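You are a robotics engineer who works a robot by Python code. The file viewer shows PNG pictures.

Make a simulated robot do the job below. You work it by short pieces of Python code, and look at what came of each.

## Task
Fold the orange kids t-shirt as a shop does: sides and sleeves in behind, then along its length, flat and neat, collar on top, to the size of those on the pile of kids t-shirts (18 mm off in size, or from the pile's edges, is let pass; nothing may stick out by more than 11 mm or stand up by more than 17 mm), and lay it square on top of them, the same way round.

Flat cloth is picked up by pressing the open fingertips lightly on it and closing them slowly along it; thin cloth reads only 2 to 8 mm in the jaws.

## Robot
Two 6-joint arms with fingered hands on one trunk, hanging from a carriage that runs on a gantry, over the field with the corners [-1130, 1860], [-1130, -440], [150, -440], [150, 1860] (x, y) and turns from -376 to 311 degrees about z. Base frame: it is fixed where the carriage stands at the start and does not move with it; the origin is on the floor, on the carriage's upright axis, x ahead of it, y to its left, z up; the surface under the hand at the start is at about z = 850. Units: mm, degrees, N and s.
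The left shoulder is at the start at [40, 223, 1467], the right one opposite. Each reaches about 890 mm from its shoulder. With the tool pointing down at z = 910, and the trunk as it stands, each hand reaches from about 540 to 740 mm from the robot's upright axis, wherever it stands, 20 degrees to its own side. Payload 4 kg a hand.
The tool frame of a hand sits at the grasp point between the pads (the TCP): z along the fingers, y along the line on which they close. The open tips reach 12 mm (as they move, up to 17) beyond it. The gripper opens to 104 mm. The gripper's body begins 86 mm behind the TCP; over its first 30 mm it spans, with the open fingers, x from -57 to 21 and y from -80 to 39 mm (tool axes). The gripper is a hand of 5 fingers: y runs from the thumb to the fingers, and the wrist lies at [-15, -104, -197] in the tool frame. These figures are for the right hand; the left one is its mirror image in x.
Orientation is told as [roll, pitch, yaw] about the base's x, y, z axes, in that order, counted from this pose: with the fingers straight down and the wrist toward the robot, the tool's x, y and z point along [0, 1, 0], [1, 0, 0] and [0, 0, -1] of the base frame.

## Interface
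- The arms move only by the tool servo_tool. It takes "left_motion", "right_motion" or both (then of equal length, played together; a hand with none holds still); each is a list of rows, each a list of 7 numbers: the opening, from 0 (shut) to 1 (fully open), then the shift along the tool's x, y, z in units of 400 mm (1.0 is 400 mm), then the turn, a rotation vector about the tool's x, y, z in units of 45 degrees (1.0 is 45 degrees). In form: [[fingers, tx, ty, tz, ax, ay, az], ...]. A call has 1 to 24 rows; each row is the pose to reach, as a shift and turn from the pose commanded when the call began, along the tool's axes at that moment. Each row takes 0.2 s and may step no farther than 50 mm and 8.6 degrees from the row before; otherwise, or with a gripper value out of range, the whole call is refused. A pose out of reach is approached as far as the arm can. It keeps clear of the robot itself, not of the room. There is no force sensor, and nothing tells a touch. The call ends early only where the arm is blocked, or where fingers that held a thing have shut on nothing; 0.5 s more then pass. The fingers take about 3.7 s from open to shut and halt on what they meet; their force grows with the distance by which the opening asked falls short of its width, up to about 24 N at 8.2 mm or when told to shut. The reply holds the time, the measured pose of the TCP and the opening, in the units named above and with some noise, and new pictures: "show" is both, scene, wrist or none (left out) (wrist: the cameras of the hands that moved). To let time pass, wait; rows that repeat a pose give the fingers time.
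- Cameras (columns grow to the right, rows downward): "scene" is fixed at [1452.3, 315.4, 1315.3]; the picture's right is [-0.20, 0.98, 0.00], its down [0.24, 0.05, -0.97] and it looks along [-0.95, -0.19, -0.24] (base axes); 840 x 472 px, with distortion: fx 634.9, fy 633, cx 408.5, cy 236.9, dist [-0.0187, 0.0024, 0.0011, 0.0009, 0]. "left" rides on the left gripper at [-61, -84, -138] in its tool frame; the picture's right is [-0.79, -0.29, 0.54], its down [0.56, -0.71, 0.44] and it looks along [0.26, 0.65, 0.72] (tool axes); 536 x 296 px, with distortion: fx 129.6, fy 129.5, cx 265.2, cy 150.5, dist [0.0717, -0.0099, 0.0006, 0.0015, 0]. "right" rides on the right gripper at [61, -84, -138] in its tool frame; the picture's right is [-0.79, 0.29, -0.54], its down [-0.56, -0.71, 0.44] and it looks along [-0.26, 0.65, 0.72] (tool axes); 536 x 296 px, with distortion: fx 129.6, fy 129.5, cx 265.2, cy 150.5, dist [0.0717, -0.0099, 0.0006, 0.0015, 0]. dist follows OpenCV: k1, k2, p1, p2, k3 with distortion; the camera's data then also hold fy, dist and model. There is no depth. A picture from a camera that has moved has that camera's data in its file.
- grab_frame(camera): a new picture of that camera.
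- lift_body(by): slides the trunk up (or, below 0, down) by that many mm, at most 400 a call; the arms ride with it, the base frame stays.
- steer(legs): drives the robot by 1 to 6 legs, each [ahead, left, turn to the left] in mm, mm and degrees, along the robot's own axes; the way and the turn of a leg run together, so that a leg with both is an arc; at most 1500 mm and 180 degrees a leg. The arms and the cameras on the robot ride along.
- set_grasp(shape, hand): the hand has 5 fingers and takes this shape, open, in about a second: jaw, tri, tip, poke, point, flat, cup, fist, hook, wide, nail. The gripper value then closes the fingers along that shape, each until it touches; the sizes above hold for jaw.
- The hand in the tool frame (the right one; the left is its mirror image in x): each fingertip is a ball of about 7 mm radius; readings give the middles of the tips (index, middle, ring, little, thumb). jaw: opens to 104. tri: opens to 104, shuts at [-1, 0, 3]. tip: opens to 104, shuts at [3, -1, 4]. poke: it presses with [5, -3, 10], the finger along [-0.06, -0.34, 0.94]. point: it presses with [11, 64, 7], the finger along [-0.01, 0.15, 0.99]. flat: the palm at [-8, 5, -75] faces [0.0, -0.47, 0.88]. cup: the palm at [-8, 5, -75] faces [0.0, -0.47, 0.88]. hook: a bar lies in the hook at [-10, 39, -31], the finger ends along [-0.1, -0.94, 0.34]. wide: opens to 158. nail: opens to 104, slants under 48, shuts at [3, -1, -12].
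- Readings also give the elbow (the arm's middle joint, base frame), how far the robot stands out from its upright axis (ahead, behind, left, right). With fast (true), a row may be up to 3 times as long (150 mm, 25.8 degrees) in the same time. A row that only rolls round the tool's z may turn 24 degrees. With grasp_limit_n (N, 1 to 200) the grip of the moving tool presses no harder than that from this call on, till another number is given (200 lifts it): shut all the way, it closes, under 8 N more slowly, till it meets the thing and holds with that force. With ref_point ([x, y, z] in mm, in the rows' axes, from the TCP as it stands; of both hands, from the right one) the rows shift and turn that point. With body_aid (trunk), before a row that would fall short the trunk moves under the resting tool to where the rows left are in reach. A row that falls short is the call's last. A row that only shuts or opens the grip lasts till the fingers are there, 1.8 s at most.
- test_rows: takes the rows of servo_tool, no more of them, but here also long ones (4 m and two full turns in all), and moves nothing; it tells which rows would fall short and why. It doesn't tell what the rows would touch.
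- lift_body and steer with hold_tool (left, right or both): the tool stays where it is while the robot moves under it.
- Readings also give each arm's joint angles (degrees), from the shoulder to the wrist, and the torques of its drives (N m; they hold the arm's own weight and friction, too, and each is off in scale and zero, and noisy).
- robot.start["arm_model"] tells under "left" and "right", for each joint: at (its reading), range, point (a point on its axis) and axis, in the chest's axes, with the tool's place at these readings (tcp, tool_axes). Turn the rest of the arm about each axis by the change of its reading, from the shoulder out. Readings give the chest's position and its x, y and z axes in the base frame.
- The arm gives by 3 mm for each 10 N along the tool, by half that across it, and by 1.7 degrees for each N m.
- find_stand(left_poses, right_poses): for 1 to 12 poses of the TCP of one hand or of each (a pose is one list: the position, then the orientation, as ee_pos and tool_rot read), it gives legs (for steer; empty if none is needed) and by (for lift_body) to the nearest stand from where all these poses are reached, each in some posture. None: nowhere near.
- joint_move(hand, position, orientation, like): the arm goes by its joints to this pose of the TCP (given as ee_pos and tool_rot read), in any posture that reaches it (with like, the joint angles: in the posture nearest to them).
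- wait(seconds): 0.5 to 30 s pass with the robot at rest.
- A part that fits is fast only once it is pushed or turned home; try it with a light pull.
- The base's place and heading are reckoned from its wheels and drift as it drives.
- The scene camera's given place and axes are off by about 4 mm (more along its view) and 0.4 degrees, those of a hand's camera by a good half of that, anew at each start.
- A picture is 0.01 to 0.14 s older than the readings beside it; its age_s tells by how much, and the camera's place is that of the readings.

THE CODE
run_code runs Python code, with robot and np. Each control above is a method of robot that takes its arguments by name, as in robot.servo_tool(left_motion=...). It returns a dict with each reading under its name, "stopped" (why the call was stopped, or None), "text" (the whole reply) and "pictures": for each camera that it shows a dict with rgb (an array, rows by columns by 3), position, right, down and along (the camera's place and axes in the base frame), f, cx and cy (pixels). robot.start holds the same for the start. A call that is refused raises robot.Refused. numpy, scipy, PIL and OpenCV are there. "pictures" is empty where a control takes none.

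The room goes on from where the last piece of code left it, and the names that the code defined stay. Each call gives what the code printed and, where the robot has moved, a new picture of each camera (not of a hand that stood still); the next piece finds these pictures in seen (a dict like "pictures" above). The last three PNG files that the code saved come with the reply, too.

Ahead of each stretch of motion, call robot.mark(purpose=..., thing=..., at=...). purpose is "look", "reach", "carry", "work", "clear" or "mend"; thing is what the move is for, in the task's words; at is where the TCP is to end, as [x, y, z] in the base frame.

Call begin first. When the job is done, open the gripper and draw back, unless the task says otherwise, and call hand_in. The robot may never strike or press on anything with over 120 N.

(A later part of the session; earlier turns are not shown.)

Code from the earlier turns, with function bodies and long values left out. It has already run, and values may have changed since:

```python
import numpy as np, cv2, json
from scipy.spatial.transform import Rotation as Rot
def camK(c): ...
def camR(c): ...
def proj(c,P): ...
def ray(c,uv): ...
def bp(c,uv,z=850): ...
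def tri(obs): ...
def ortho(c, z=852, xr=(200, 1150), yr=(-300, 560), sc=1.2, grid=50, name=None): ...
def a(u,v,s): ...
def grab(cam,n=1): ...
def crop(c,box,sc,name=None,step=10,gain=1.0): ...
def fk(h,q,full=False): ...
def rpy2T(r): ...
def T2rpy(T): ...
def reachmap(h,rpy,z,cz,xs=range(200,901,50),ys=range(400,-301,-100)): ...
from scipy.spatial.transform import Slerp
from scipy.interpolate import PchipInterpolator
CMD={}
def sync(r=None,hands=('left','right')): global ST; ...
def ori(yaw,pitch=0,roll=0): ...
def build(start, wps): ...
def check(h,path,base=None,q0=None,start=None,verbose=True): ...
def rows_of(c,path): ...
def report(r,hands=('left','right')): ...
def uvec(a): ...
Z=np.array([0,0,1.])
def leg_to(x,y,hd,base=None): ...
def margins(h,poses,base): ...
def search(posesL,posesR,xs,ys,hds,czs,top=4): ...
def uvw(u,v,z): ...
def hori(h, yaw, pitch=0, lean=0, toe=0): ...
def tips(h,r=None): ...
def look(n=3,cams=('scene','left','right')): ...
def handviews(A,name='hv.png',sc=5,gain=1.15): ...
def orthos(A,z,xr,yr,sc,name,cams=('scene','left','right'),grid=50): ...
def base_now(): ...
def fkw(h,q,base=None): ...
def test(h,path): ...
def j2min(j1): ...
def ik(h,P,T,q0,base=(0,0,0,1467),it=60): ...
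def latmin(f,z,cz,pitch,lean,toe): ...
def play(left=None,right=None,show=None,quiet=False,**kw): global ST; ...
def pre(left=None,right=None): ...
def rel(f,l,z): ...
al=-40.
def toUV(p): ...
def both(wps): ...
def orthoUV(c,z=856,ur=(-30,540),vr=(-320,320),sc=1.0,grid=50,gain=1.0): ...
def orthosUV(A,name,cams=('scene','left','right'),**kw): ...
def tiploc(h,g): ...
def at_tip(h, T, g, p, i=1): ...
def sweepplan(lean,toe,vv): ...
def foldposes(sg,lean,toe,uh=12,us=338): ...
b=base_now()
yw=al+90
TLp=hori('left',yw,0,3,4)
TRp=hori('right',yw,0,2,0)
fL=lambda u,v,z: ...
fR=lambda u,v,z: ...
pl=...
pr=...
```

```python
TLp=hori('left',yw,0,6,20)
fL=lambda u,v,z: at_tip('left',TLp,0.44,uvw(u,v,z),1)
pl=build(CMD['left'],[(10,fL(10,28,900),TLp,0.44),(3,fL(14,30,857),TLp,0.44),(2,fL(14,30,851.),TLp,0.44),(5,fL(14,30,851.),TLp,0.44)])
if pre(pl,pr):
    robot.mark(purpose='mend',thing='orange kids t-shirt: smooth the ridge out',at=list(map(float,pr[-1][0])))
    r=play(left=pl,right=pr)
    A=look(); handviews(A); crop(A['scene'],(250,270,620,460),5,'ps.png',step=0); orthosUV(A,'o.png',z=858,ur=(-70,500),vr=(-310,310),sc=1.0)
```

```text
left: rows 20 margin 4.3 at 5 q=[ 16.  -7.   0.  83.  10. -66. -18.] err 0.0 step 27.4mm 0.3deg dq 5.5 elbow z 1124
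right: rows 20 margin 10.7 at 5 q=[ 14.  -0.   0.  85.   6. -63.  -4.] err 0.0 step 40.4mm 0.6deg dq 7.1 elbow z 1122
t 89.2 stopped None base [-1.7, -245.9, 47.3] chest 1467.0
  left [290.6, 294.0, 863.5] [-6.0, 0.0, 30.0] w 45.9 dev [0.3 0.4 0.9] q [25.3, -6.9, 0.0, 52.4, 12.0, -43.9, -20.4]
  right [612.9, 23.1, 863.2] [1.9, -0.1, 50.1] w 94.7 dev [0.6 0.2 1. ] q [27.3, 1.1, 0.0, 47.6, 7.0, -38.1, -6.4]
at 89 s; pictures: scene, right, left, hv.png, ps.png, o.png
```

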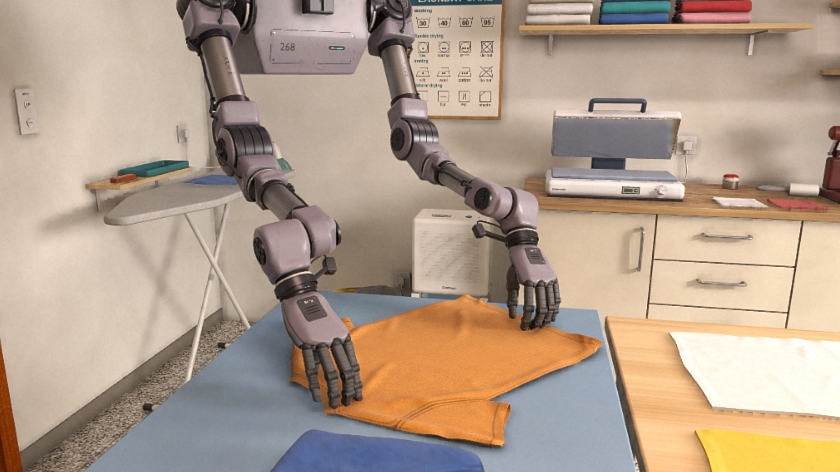

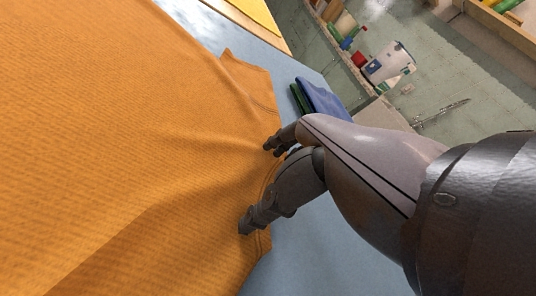

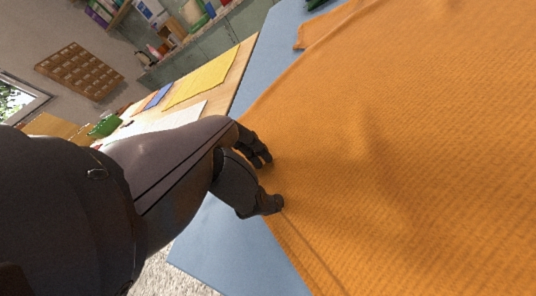

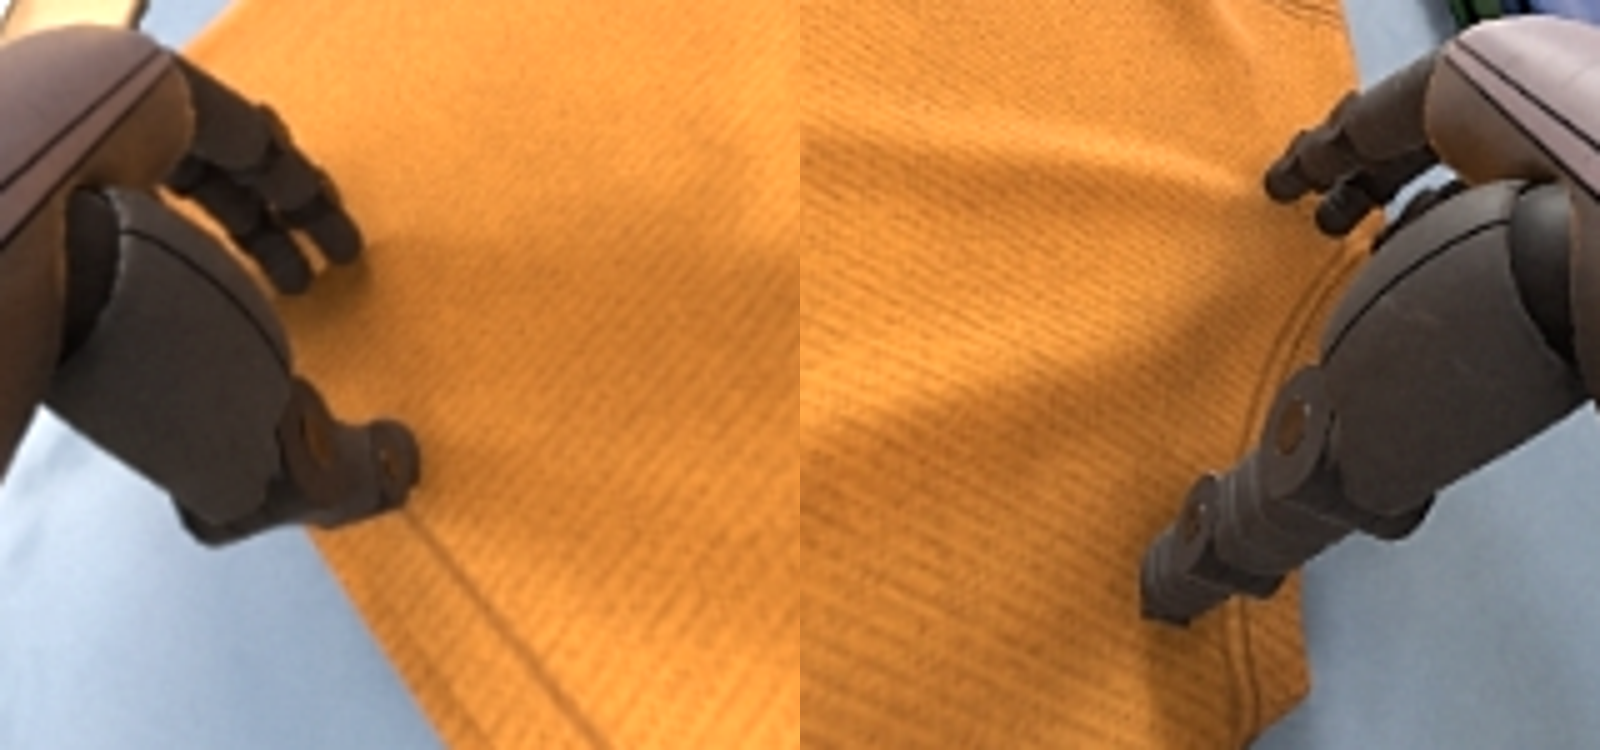

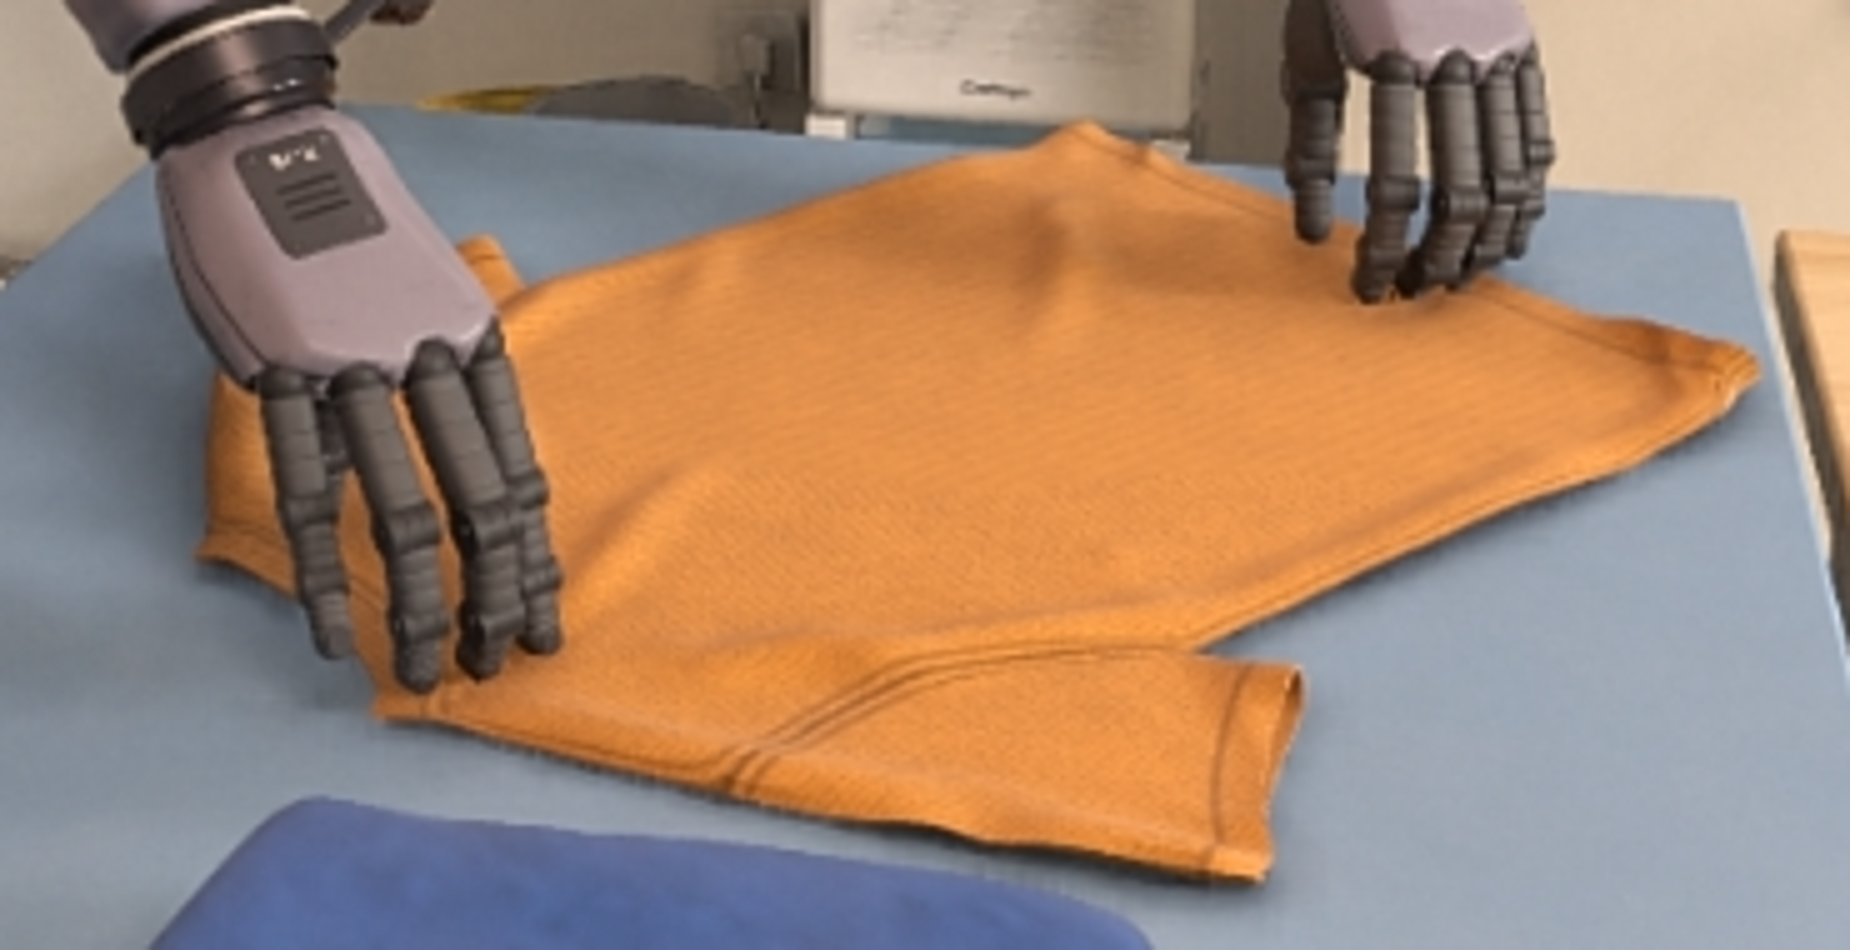

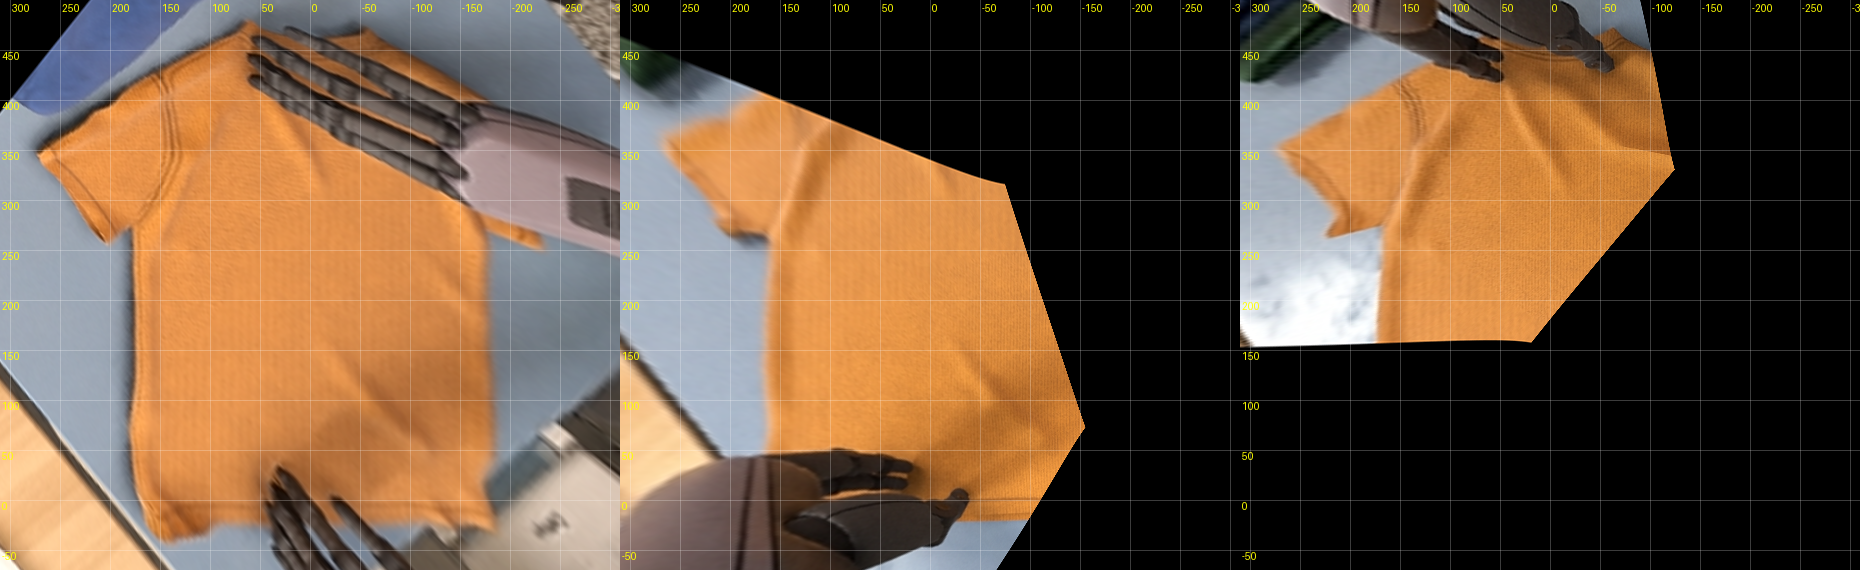

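```python
robot.mark(purpose='reach',thing='orange kids t-shirt, near hem corner and cuff',at=list(map(float,uvw(345,-255,862))))
TLg=hori('left',yw,2,6,22); TRg=hori('right',yw,2,5,2)
pl=build(CMD['left'],[(3,CMD['left'][0]+Z*35,CMD['left'][1],0.42),(9,uvw(-12,-180,920),TLg,0.36)])
pr=build(CMD['right'],[(3,CMD['right'][0]+Z*40,CMD['right'][1],0.8),(9,uvw(358,-270,925),TRg,0.36)])
if pre(pl,pr):
    r=play(left=pl,right=pr)
    A=look(5); handviews(A); crop(A['scene'],(250,270,620,460),5,'ps.png',step=0); orthosUV(A,'o.png',z=857,ur=(-70,500),vr=(-310,310),sc=1.0)
```

```text
left: rows 12 margin 2.2 at 11 q=[ -9.  -9.   0. 106.  12. -63. -24.] err 0.0 step 33.9mm 0.3deg dq 5.9 elbow z 1126
right: rows 12 margin 1.4 at 11 q=[-24.  -9.   0. 117.   3. -55. -11.] err 0.0 step 52.4mm 0.5deg dq 8.5 elbow z 1123
Traceback (most recent call last):
  File "code39", line 7, in <module>
    r=play(left=pl,right=pr)
  File "code25", line 9, in play
    r=robot.servo_tool(**args,**kw); ST=r
Refused: row 12 steps farther than a row can; nothing moved
at 89 s; pictures: scene
```

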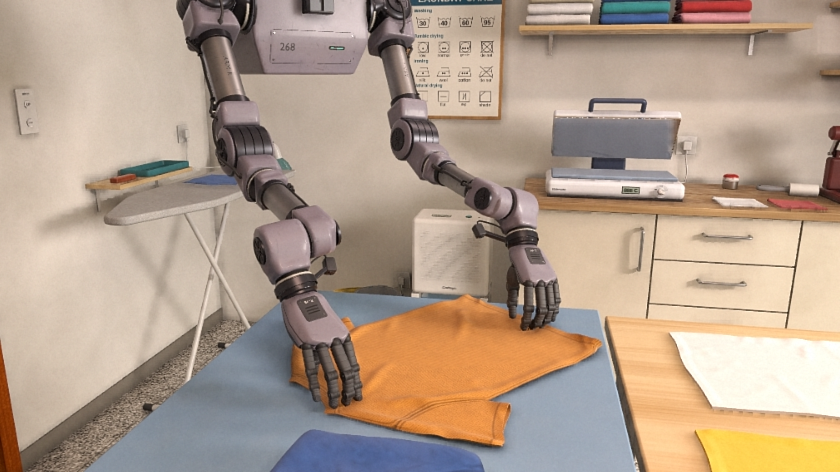

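```python
from scipy.interpolate import CubicHermiteSpline
def build(start,wps):
    ts=np.r_[0,np.cumsum([w[0] for w in wps])]
    Ps=np.array([start[0]]+[w[1] for w in wps],float); G=np.array([start[2]]+[w[3] for w in wps],float)
    Rs=Rot.from_matrix(np.array([start[1]]+[w[2] for w in wps]))
    t=np.arange(1,ts[-1]+1)
    D=PchipInterpolator(ts,Ps).derivative()(ts)
    D[0]=0.6*(Ps[1]-Ps[0])/(ts[1]-ts[0]); D[-1]=0.4*(Ps[-1]-Ps[-2])/(ts[-1]-ts[-2])
    P=CubicHermiteSpline(ts,Ps,D)(t); sl=Slerp(ts,Rs)
    return [(P[i],sl(t[i]).as_matrix(),float(np.interp(t[i],ts,G))) for i in range(len(t))]
pl=build(CMD['left'],[(3,CMD['left'][0]+Z*35,CMD['left'][1],0.42),(11,uvw(-12,-180,920),TLg,0.36)])
pr=build(CMD['right'],[(3,CMD['right'][0]+Z*40,CMD['right'][1],0.8),(11,uvw(358,-270,925),TRg,0.36)])
if pre(pl,pr):
    r=play(left=pl,right=pr)
    A=look(5); handviews(A); crop(A['scene'],(250,270,620,460),5,'ps.png',step=0); orthosUV(A,'o.png',z=857,ur=(-70,500),vr=(-310,310),sc=1.0)
```

```text
left: rows 14 margin 2.2 at 12 q=[ -8.  -9.   0. 105.  11. -63. -23.] err 0.0 step 23.0mm 0.3deg dq 5.5 elbow z 1126
right: rows 14 margin 1.4 at 13 q=[-24.  -9.   0. 117.   3. -55. -11.] err 0.0 step 35.5mm 0.4deg dq 7.5 elbow z 1122
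t 92.7 stopped None base [-1.7, -245.9, 47.3] chest 1467.0
  left [155.8, 172.4, 920.2] [-6.1, -2.0, 28.3] w 38.9 dev [-0.3 -0.4  0.2] q [-9.5, -8.8, 0.0, 106.4, 11.7, -62.6, -23.5]
  right [381.5, -134.8, 924.9] [5.1, -1.8, 51.8] w 36.3 dev [-0.2 -0.9 -0.1] q [-23.8, -9.2, 0.0, 116.9, 3.0, -55.2, -10.2]
at 93 s; pictures: scene, right, left, hv.png, ps.png, o.png
```

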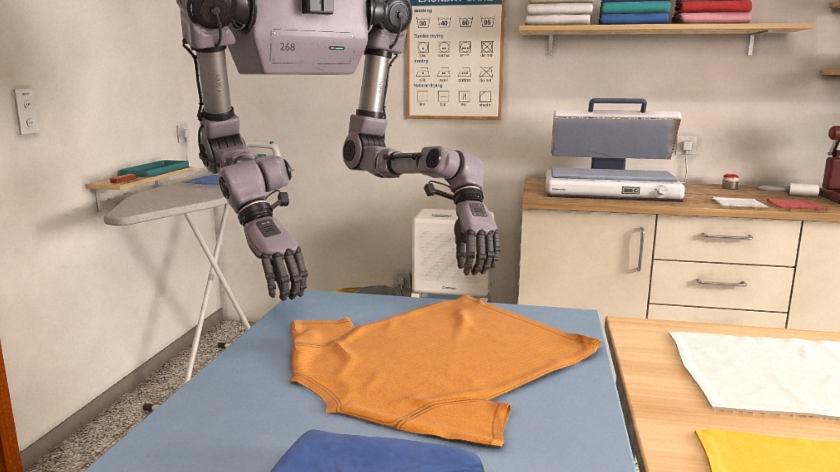

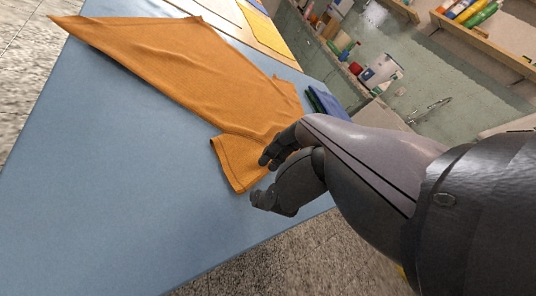

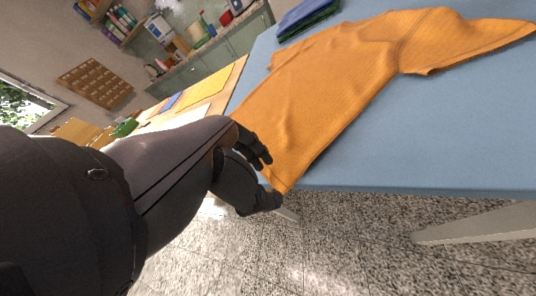

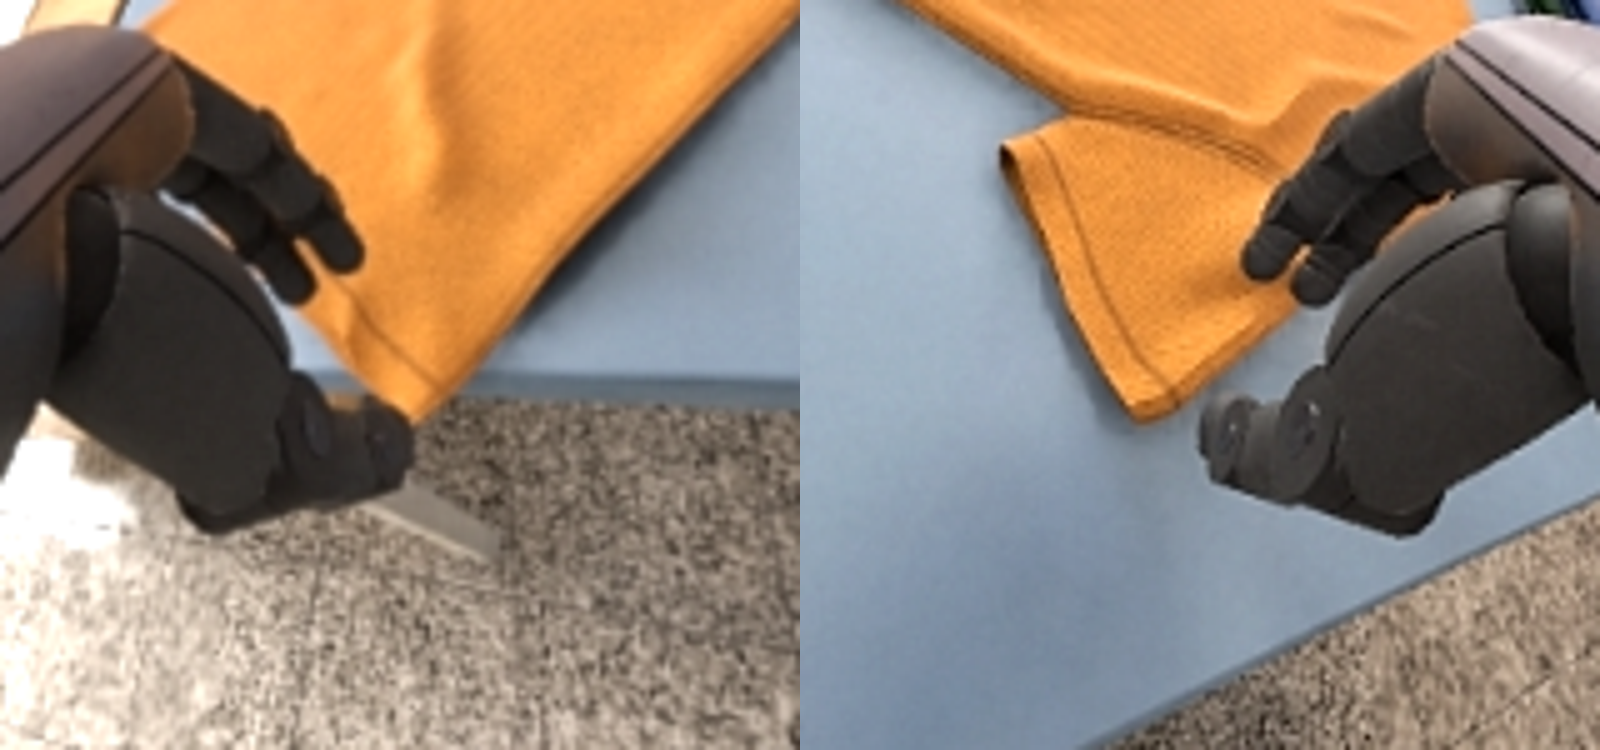

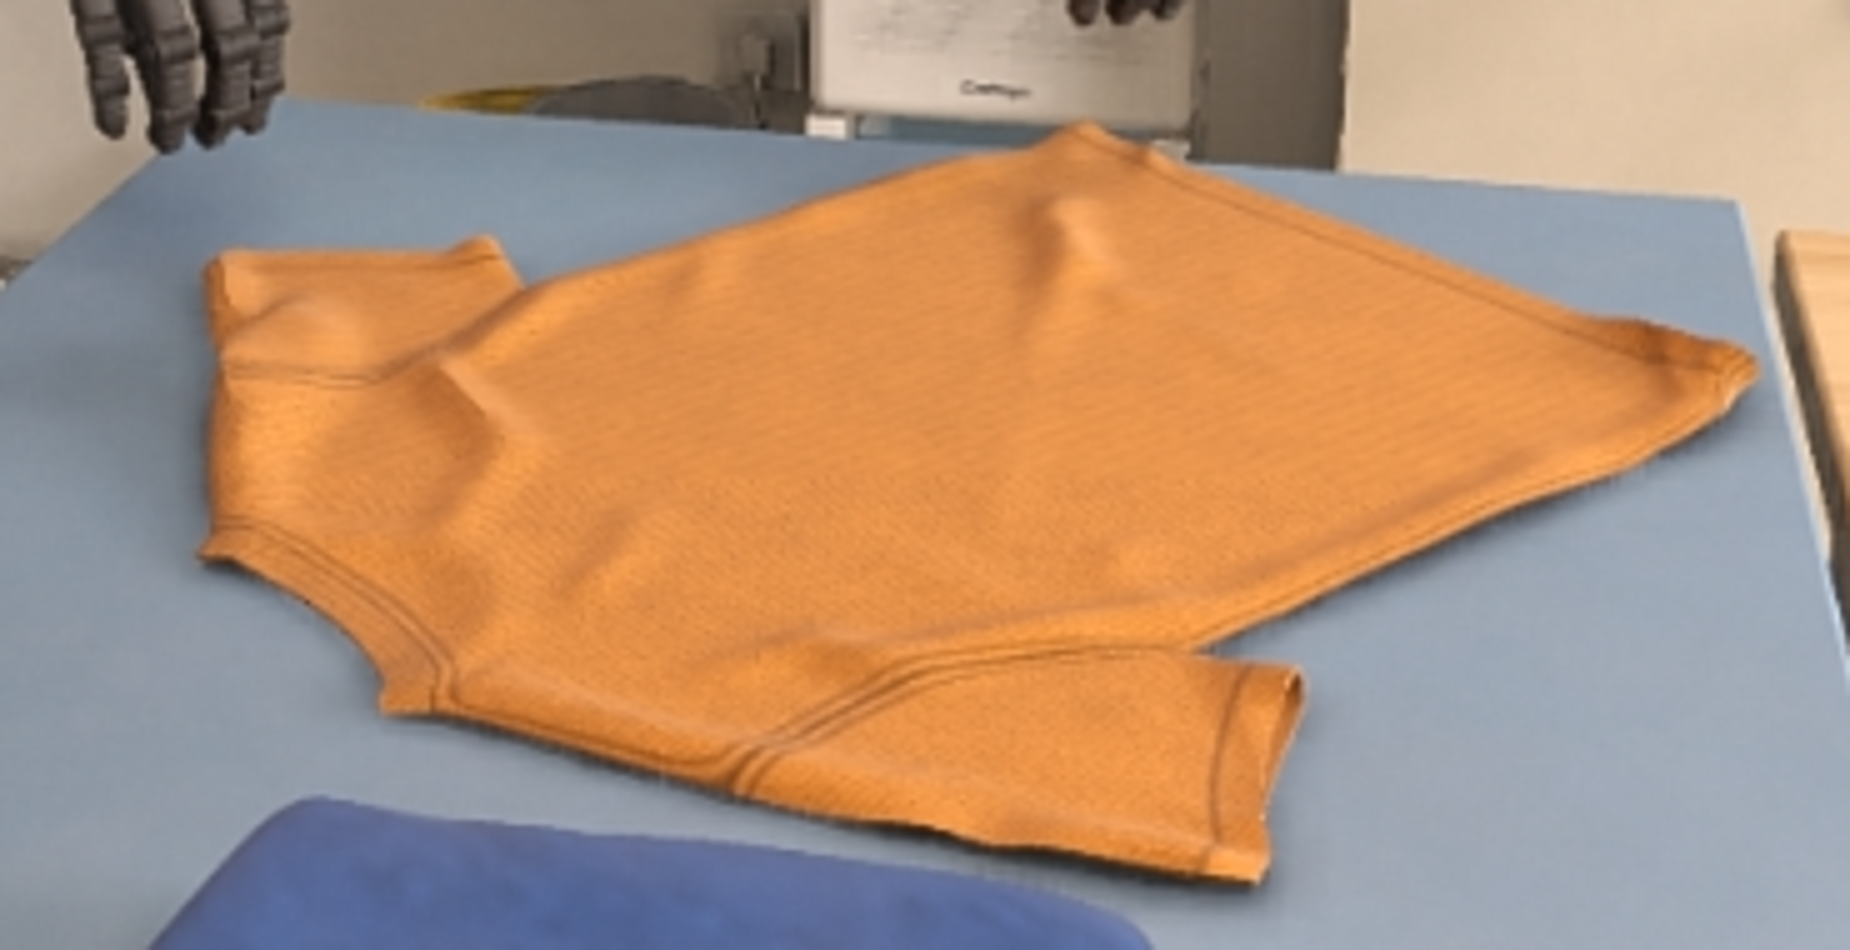

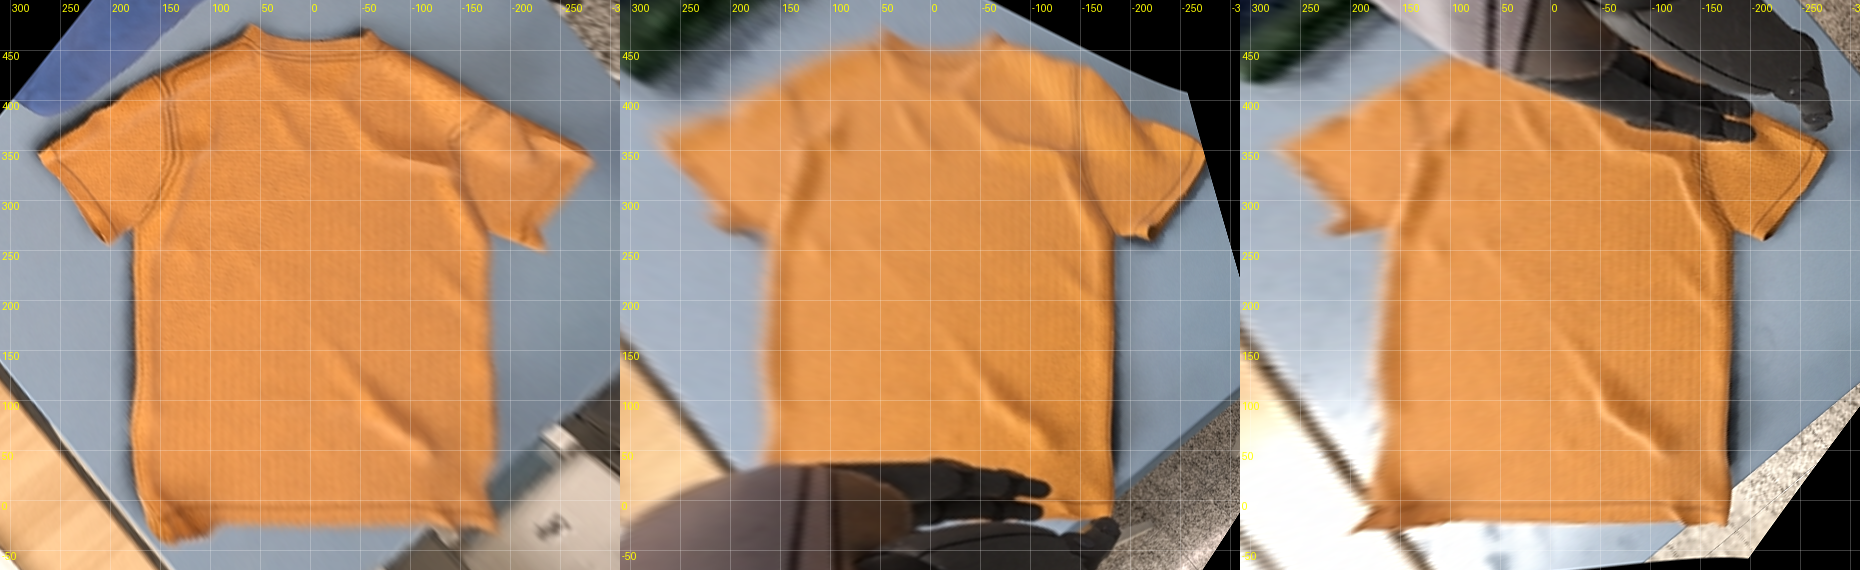

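```python
def pinchpath(h,T,thumb_uv,g0=0.36,zb=850.7,hold='fingers',n=10,pre_rows=(4,2)):
    # hand comes down with the thumb over thumb_uv; while closing, 'hold' side stays in place
    P=at_tip(h,T,g0,uvw(thumb_uv[0],thumb_uv[1],zb),4)
    yd=T[:,1].copy(); yd[2]=0; yd/=np.linalg.norm(yd)
    travel=tiploc(h,g0)[1,1]-9.0
    Q=P+yd*travel*{'fingers':1,'thumb':-1,'none':0}[hold]
    down=build(CMD[h],[(pre_rows[0],P+Z*8,T,g0),(pre_rows[1],P,T,g0)])
    cl=[]
    for k in range(1,n+3):
        a_=min(k/n,1); s_=min(a_*1.12,1); cl.append((P+(Q-P)*s_,T,g0*(1-a_)))
    return down,cl
TLg=hori('left',yw,3.5,6.5,28); TRg=hori('right',yw,3.5,6.5,6)
dl,cl=pinchpath('left',TLg,(-1,-190)); dr,cr=pinchpath('right',TRg,(343,-281))
print(toUV(cl[-1][0]),toUV(cr[-1][0]))
def arc(h,start,v1,z1,zap,u1,Ts,n=18):
    p=toUV(start[0]); wps=[]
    for k,a_ in enumerate((0.17,0.36,0.55,0.76,1.0)):
        c=(1-np.cos(np.pi*a_))/2; c=0.6*c+0.4*a_; s_=np.sin(np.pi*a_)
        wps.append((4,uvw(p[0]+(u1-p[0])*c,p[1]+(v1-p[1])*c,p[2]+(z1-p[2])*c+zap*s_),Ts[k],0))
    return build(start,wps)
TsL=[hori('left',yw,p,l,t) for p,l,t in ((4,9,26),(2,10,22),(0,10,19),(-3,9,17),(-6,8,16))]
TsR=[hori('right',yw,p,l,t) for p,l,t in ((5,10,6),(3,11,4),(0,9,2),(-2,6,0),(-4,4,0))]
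fl=arc('left',cl[-1],-46,878,42,14,TsL); fr=arc('right',cr[-1],46,880,120,338,TsR)
print(pre(dl+cl+fl,dr+cr+fr))
```

```text
[  18.61153471 -152.41460143  862.18003153] [ 338.89623977 -238.80481506  862.18003153]
left: rows 38 margin 1.8 at 30 q=[  8.  -9.   0.  86.  10. -61. -16.] err 0.0 step 17.3mm 1.6deg dq 3.7 elbow z 1125
right: rows 38 margin 1.8 at 0 q=[-23.  -9.   0. 114.   5. -53. -12.] err 0.0 step 28.2mm 1.1deg dq 16.7 elbow z 1125
True
at 93 s; pictures: scene
```

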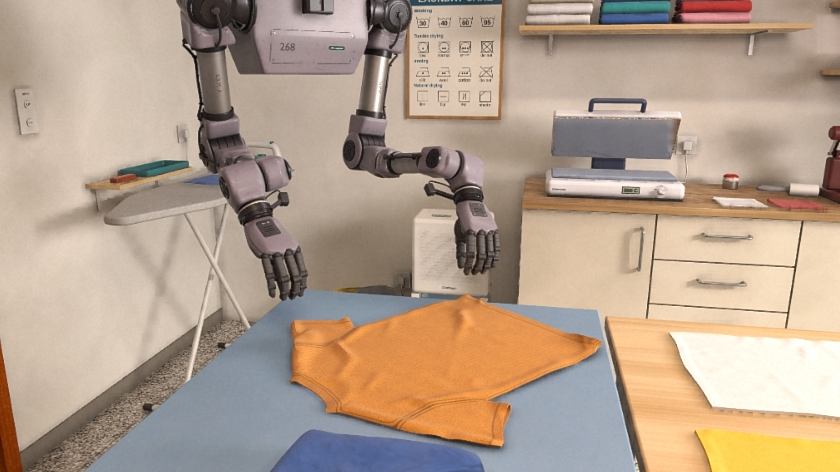

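```python
r=play(left=dl+cl,right=dr+cr,grasp_limit_n=12)
for h in ('left','right'): print(r[h+'_fingertips'],'\n',tips(h)[:,2].round(1))
A=look(); handviews(A); crop(A['scene'],(250,270,620,460),5,'ps.png',step=0)
```

```text
t 97.2 stopped None base [-1.7, -245.9, 47.3] chest 1467.0
  left [197.5, 174.2, 862.6] [-6.5, -3.5, 22.1] w 9.6 dev [ 0.2 -0.1  0.4] q [-3.0, -8.8, 0.0, 89.7, 17.7, -53.7, -32.7]
  right [387.2, -97.9, 863.1] [6.4, -3.4, 56.2] w 12.2 dev [ 0.1 -0.1  0.9] q [-17.6, -7.8, 0.0, 101.3, 9.1, -45.5, -16.0]
[[-6.2, 7.6, 3.2], [9.4, 10.7, 2.8], [25.3, 6.8, 1.6], [44.6, 7.9, -11.2], [-0.8, -5.3, 0.5]] 
 [860.6 859.4 858.6 869.2 861.9]
[[6.0, 11.4, 3.2], [-10.1, 13.2, 2.6], [-27.2, 9.1, 0.2], [-45.7, 9.8, -12.6], [-0.3, -6.1, 1.0]] 
 [861.3 860.2 860.4 871.1 861.7]
at 97 s; pictures: scene, right, left, hv.png, ps.png
```

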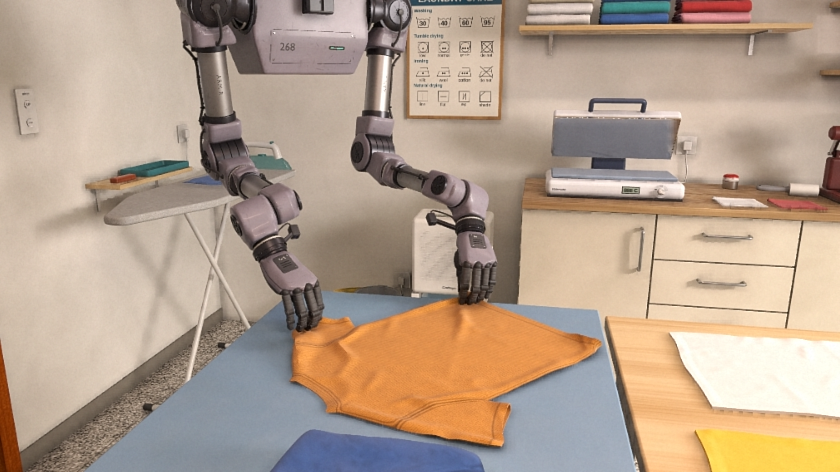

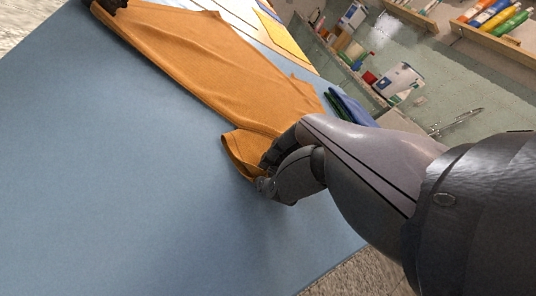

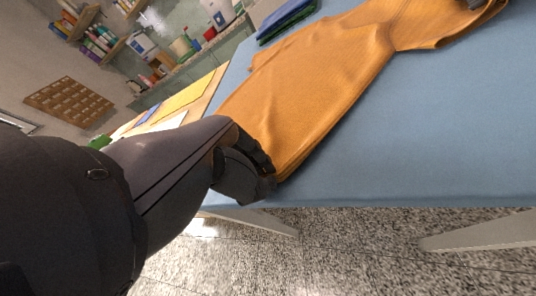

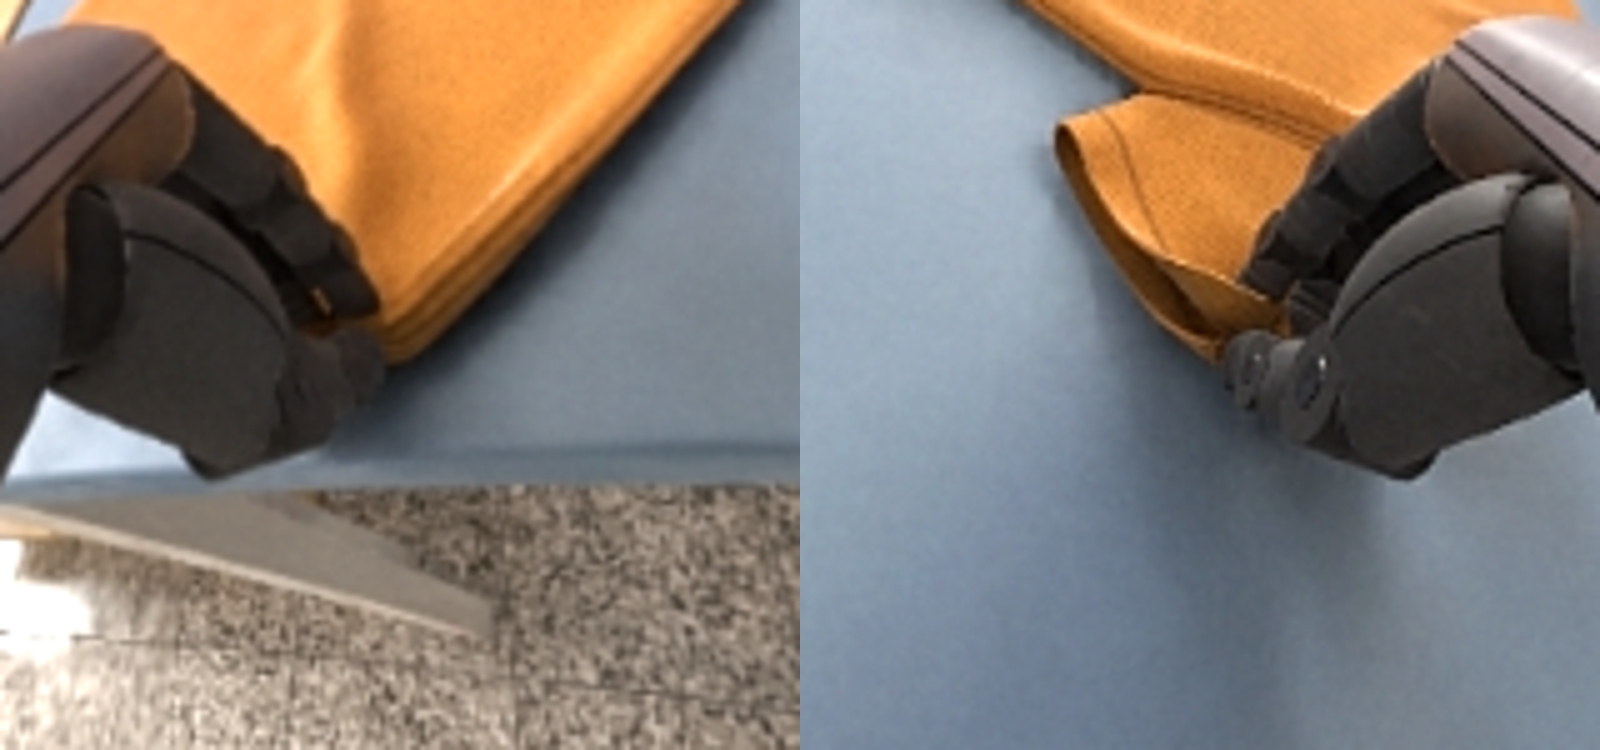

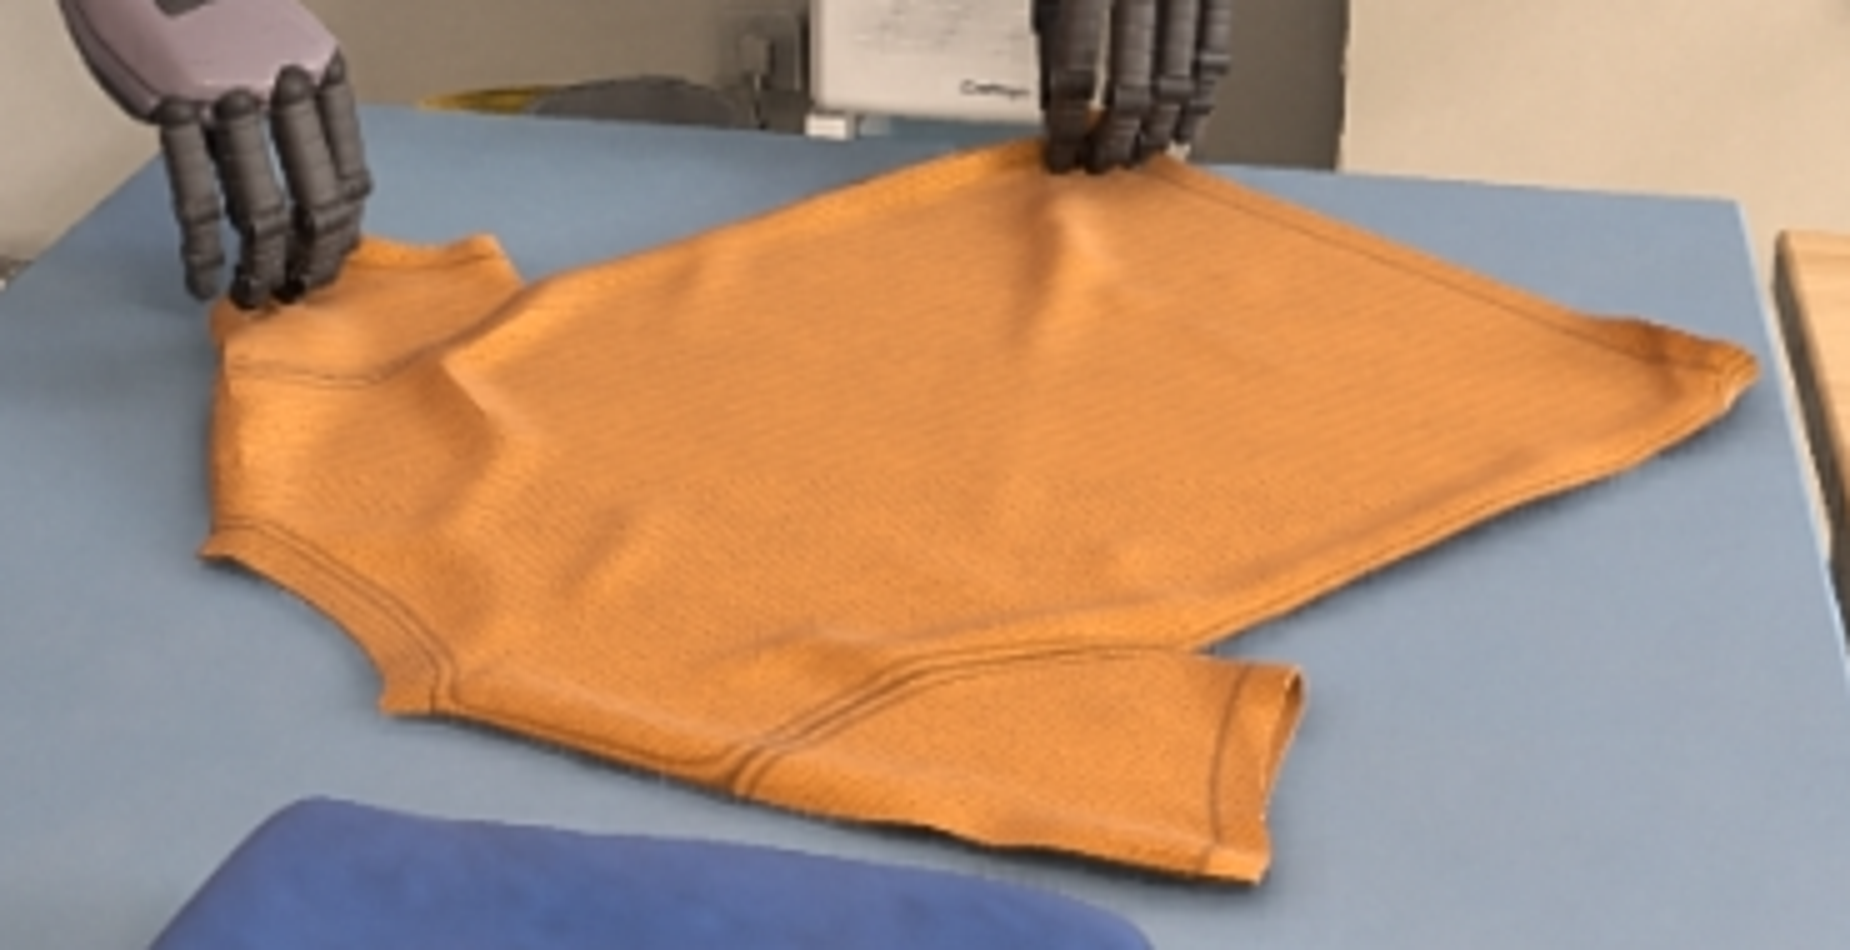

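```python
TsL=[hori('left',yw,p,l,t) for p,l,t in ((4,9,26),(2,10,22),(0,10,19),(-3,9,17),(-6,8,16))]
TsR=[hori('right',yw,p,l,t) for p,l,t in ((5,10,6),(3,11,4),(2,9,2),(2,6,0),(3,4,0))]
fl=arc('left',CMD['left'],-50,881,42,14,TsL); fr=arc('right',CMD['right'],40,886,118,338,TsR)
if pre(fl,fr):
    robot.mark(purpose='work',thing='orange kids t-shirt: fold the near side and sleeve in',at=list(map(float,fr[-1][0])))
    r=play(left=fl,right=fr)
    A=look(); handviews(A); crop(A['scene'],(250,270,620,460),5,'ps.png',step=0); orthosUV(A,'o.png',z=860,ur=(-70,500),vr=(-310,310),sc=1.0)
```

```text
left: rows 20 margin 1.6 at 13 q=[  9.  -9.   0.  85.   9. -61. -15.] err 0.0 step 9.4mm 1.1deg dq 3.4 elbow z 1126
right: rows 20 margin 1.8 at 12 q=[ 11.  -9.   0.  94.   1. -66.  -3.] err 0.0 step 27.4mm 1.0deg dq 10.7 elbow z 1125
t 102.0 stopped None base [-1.7, -246.0, 47.3] chest 1467.0
  left [259.8, 255.1, 881.1] [-8.0, 5.8, 34.2] w 8.1 dev [ 0.2 -0.6  0.1] q [17.0, -9.0, 0.0, 68.6, 5.2, -56.5, -11.5]
  right [565.3, 116.0, 886.0] [3.7, -3.0, 50.3] w 3.0 dev [-0.3 -0.4  0. ] q [32.4, -7.6, 0.0, 40.6, -5.0, -33.2, 3.2]
at 105 s; pictures: scene, right, left, hv.png, ps.png, o.png
```

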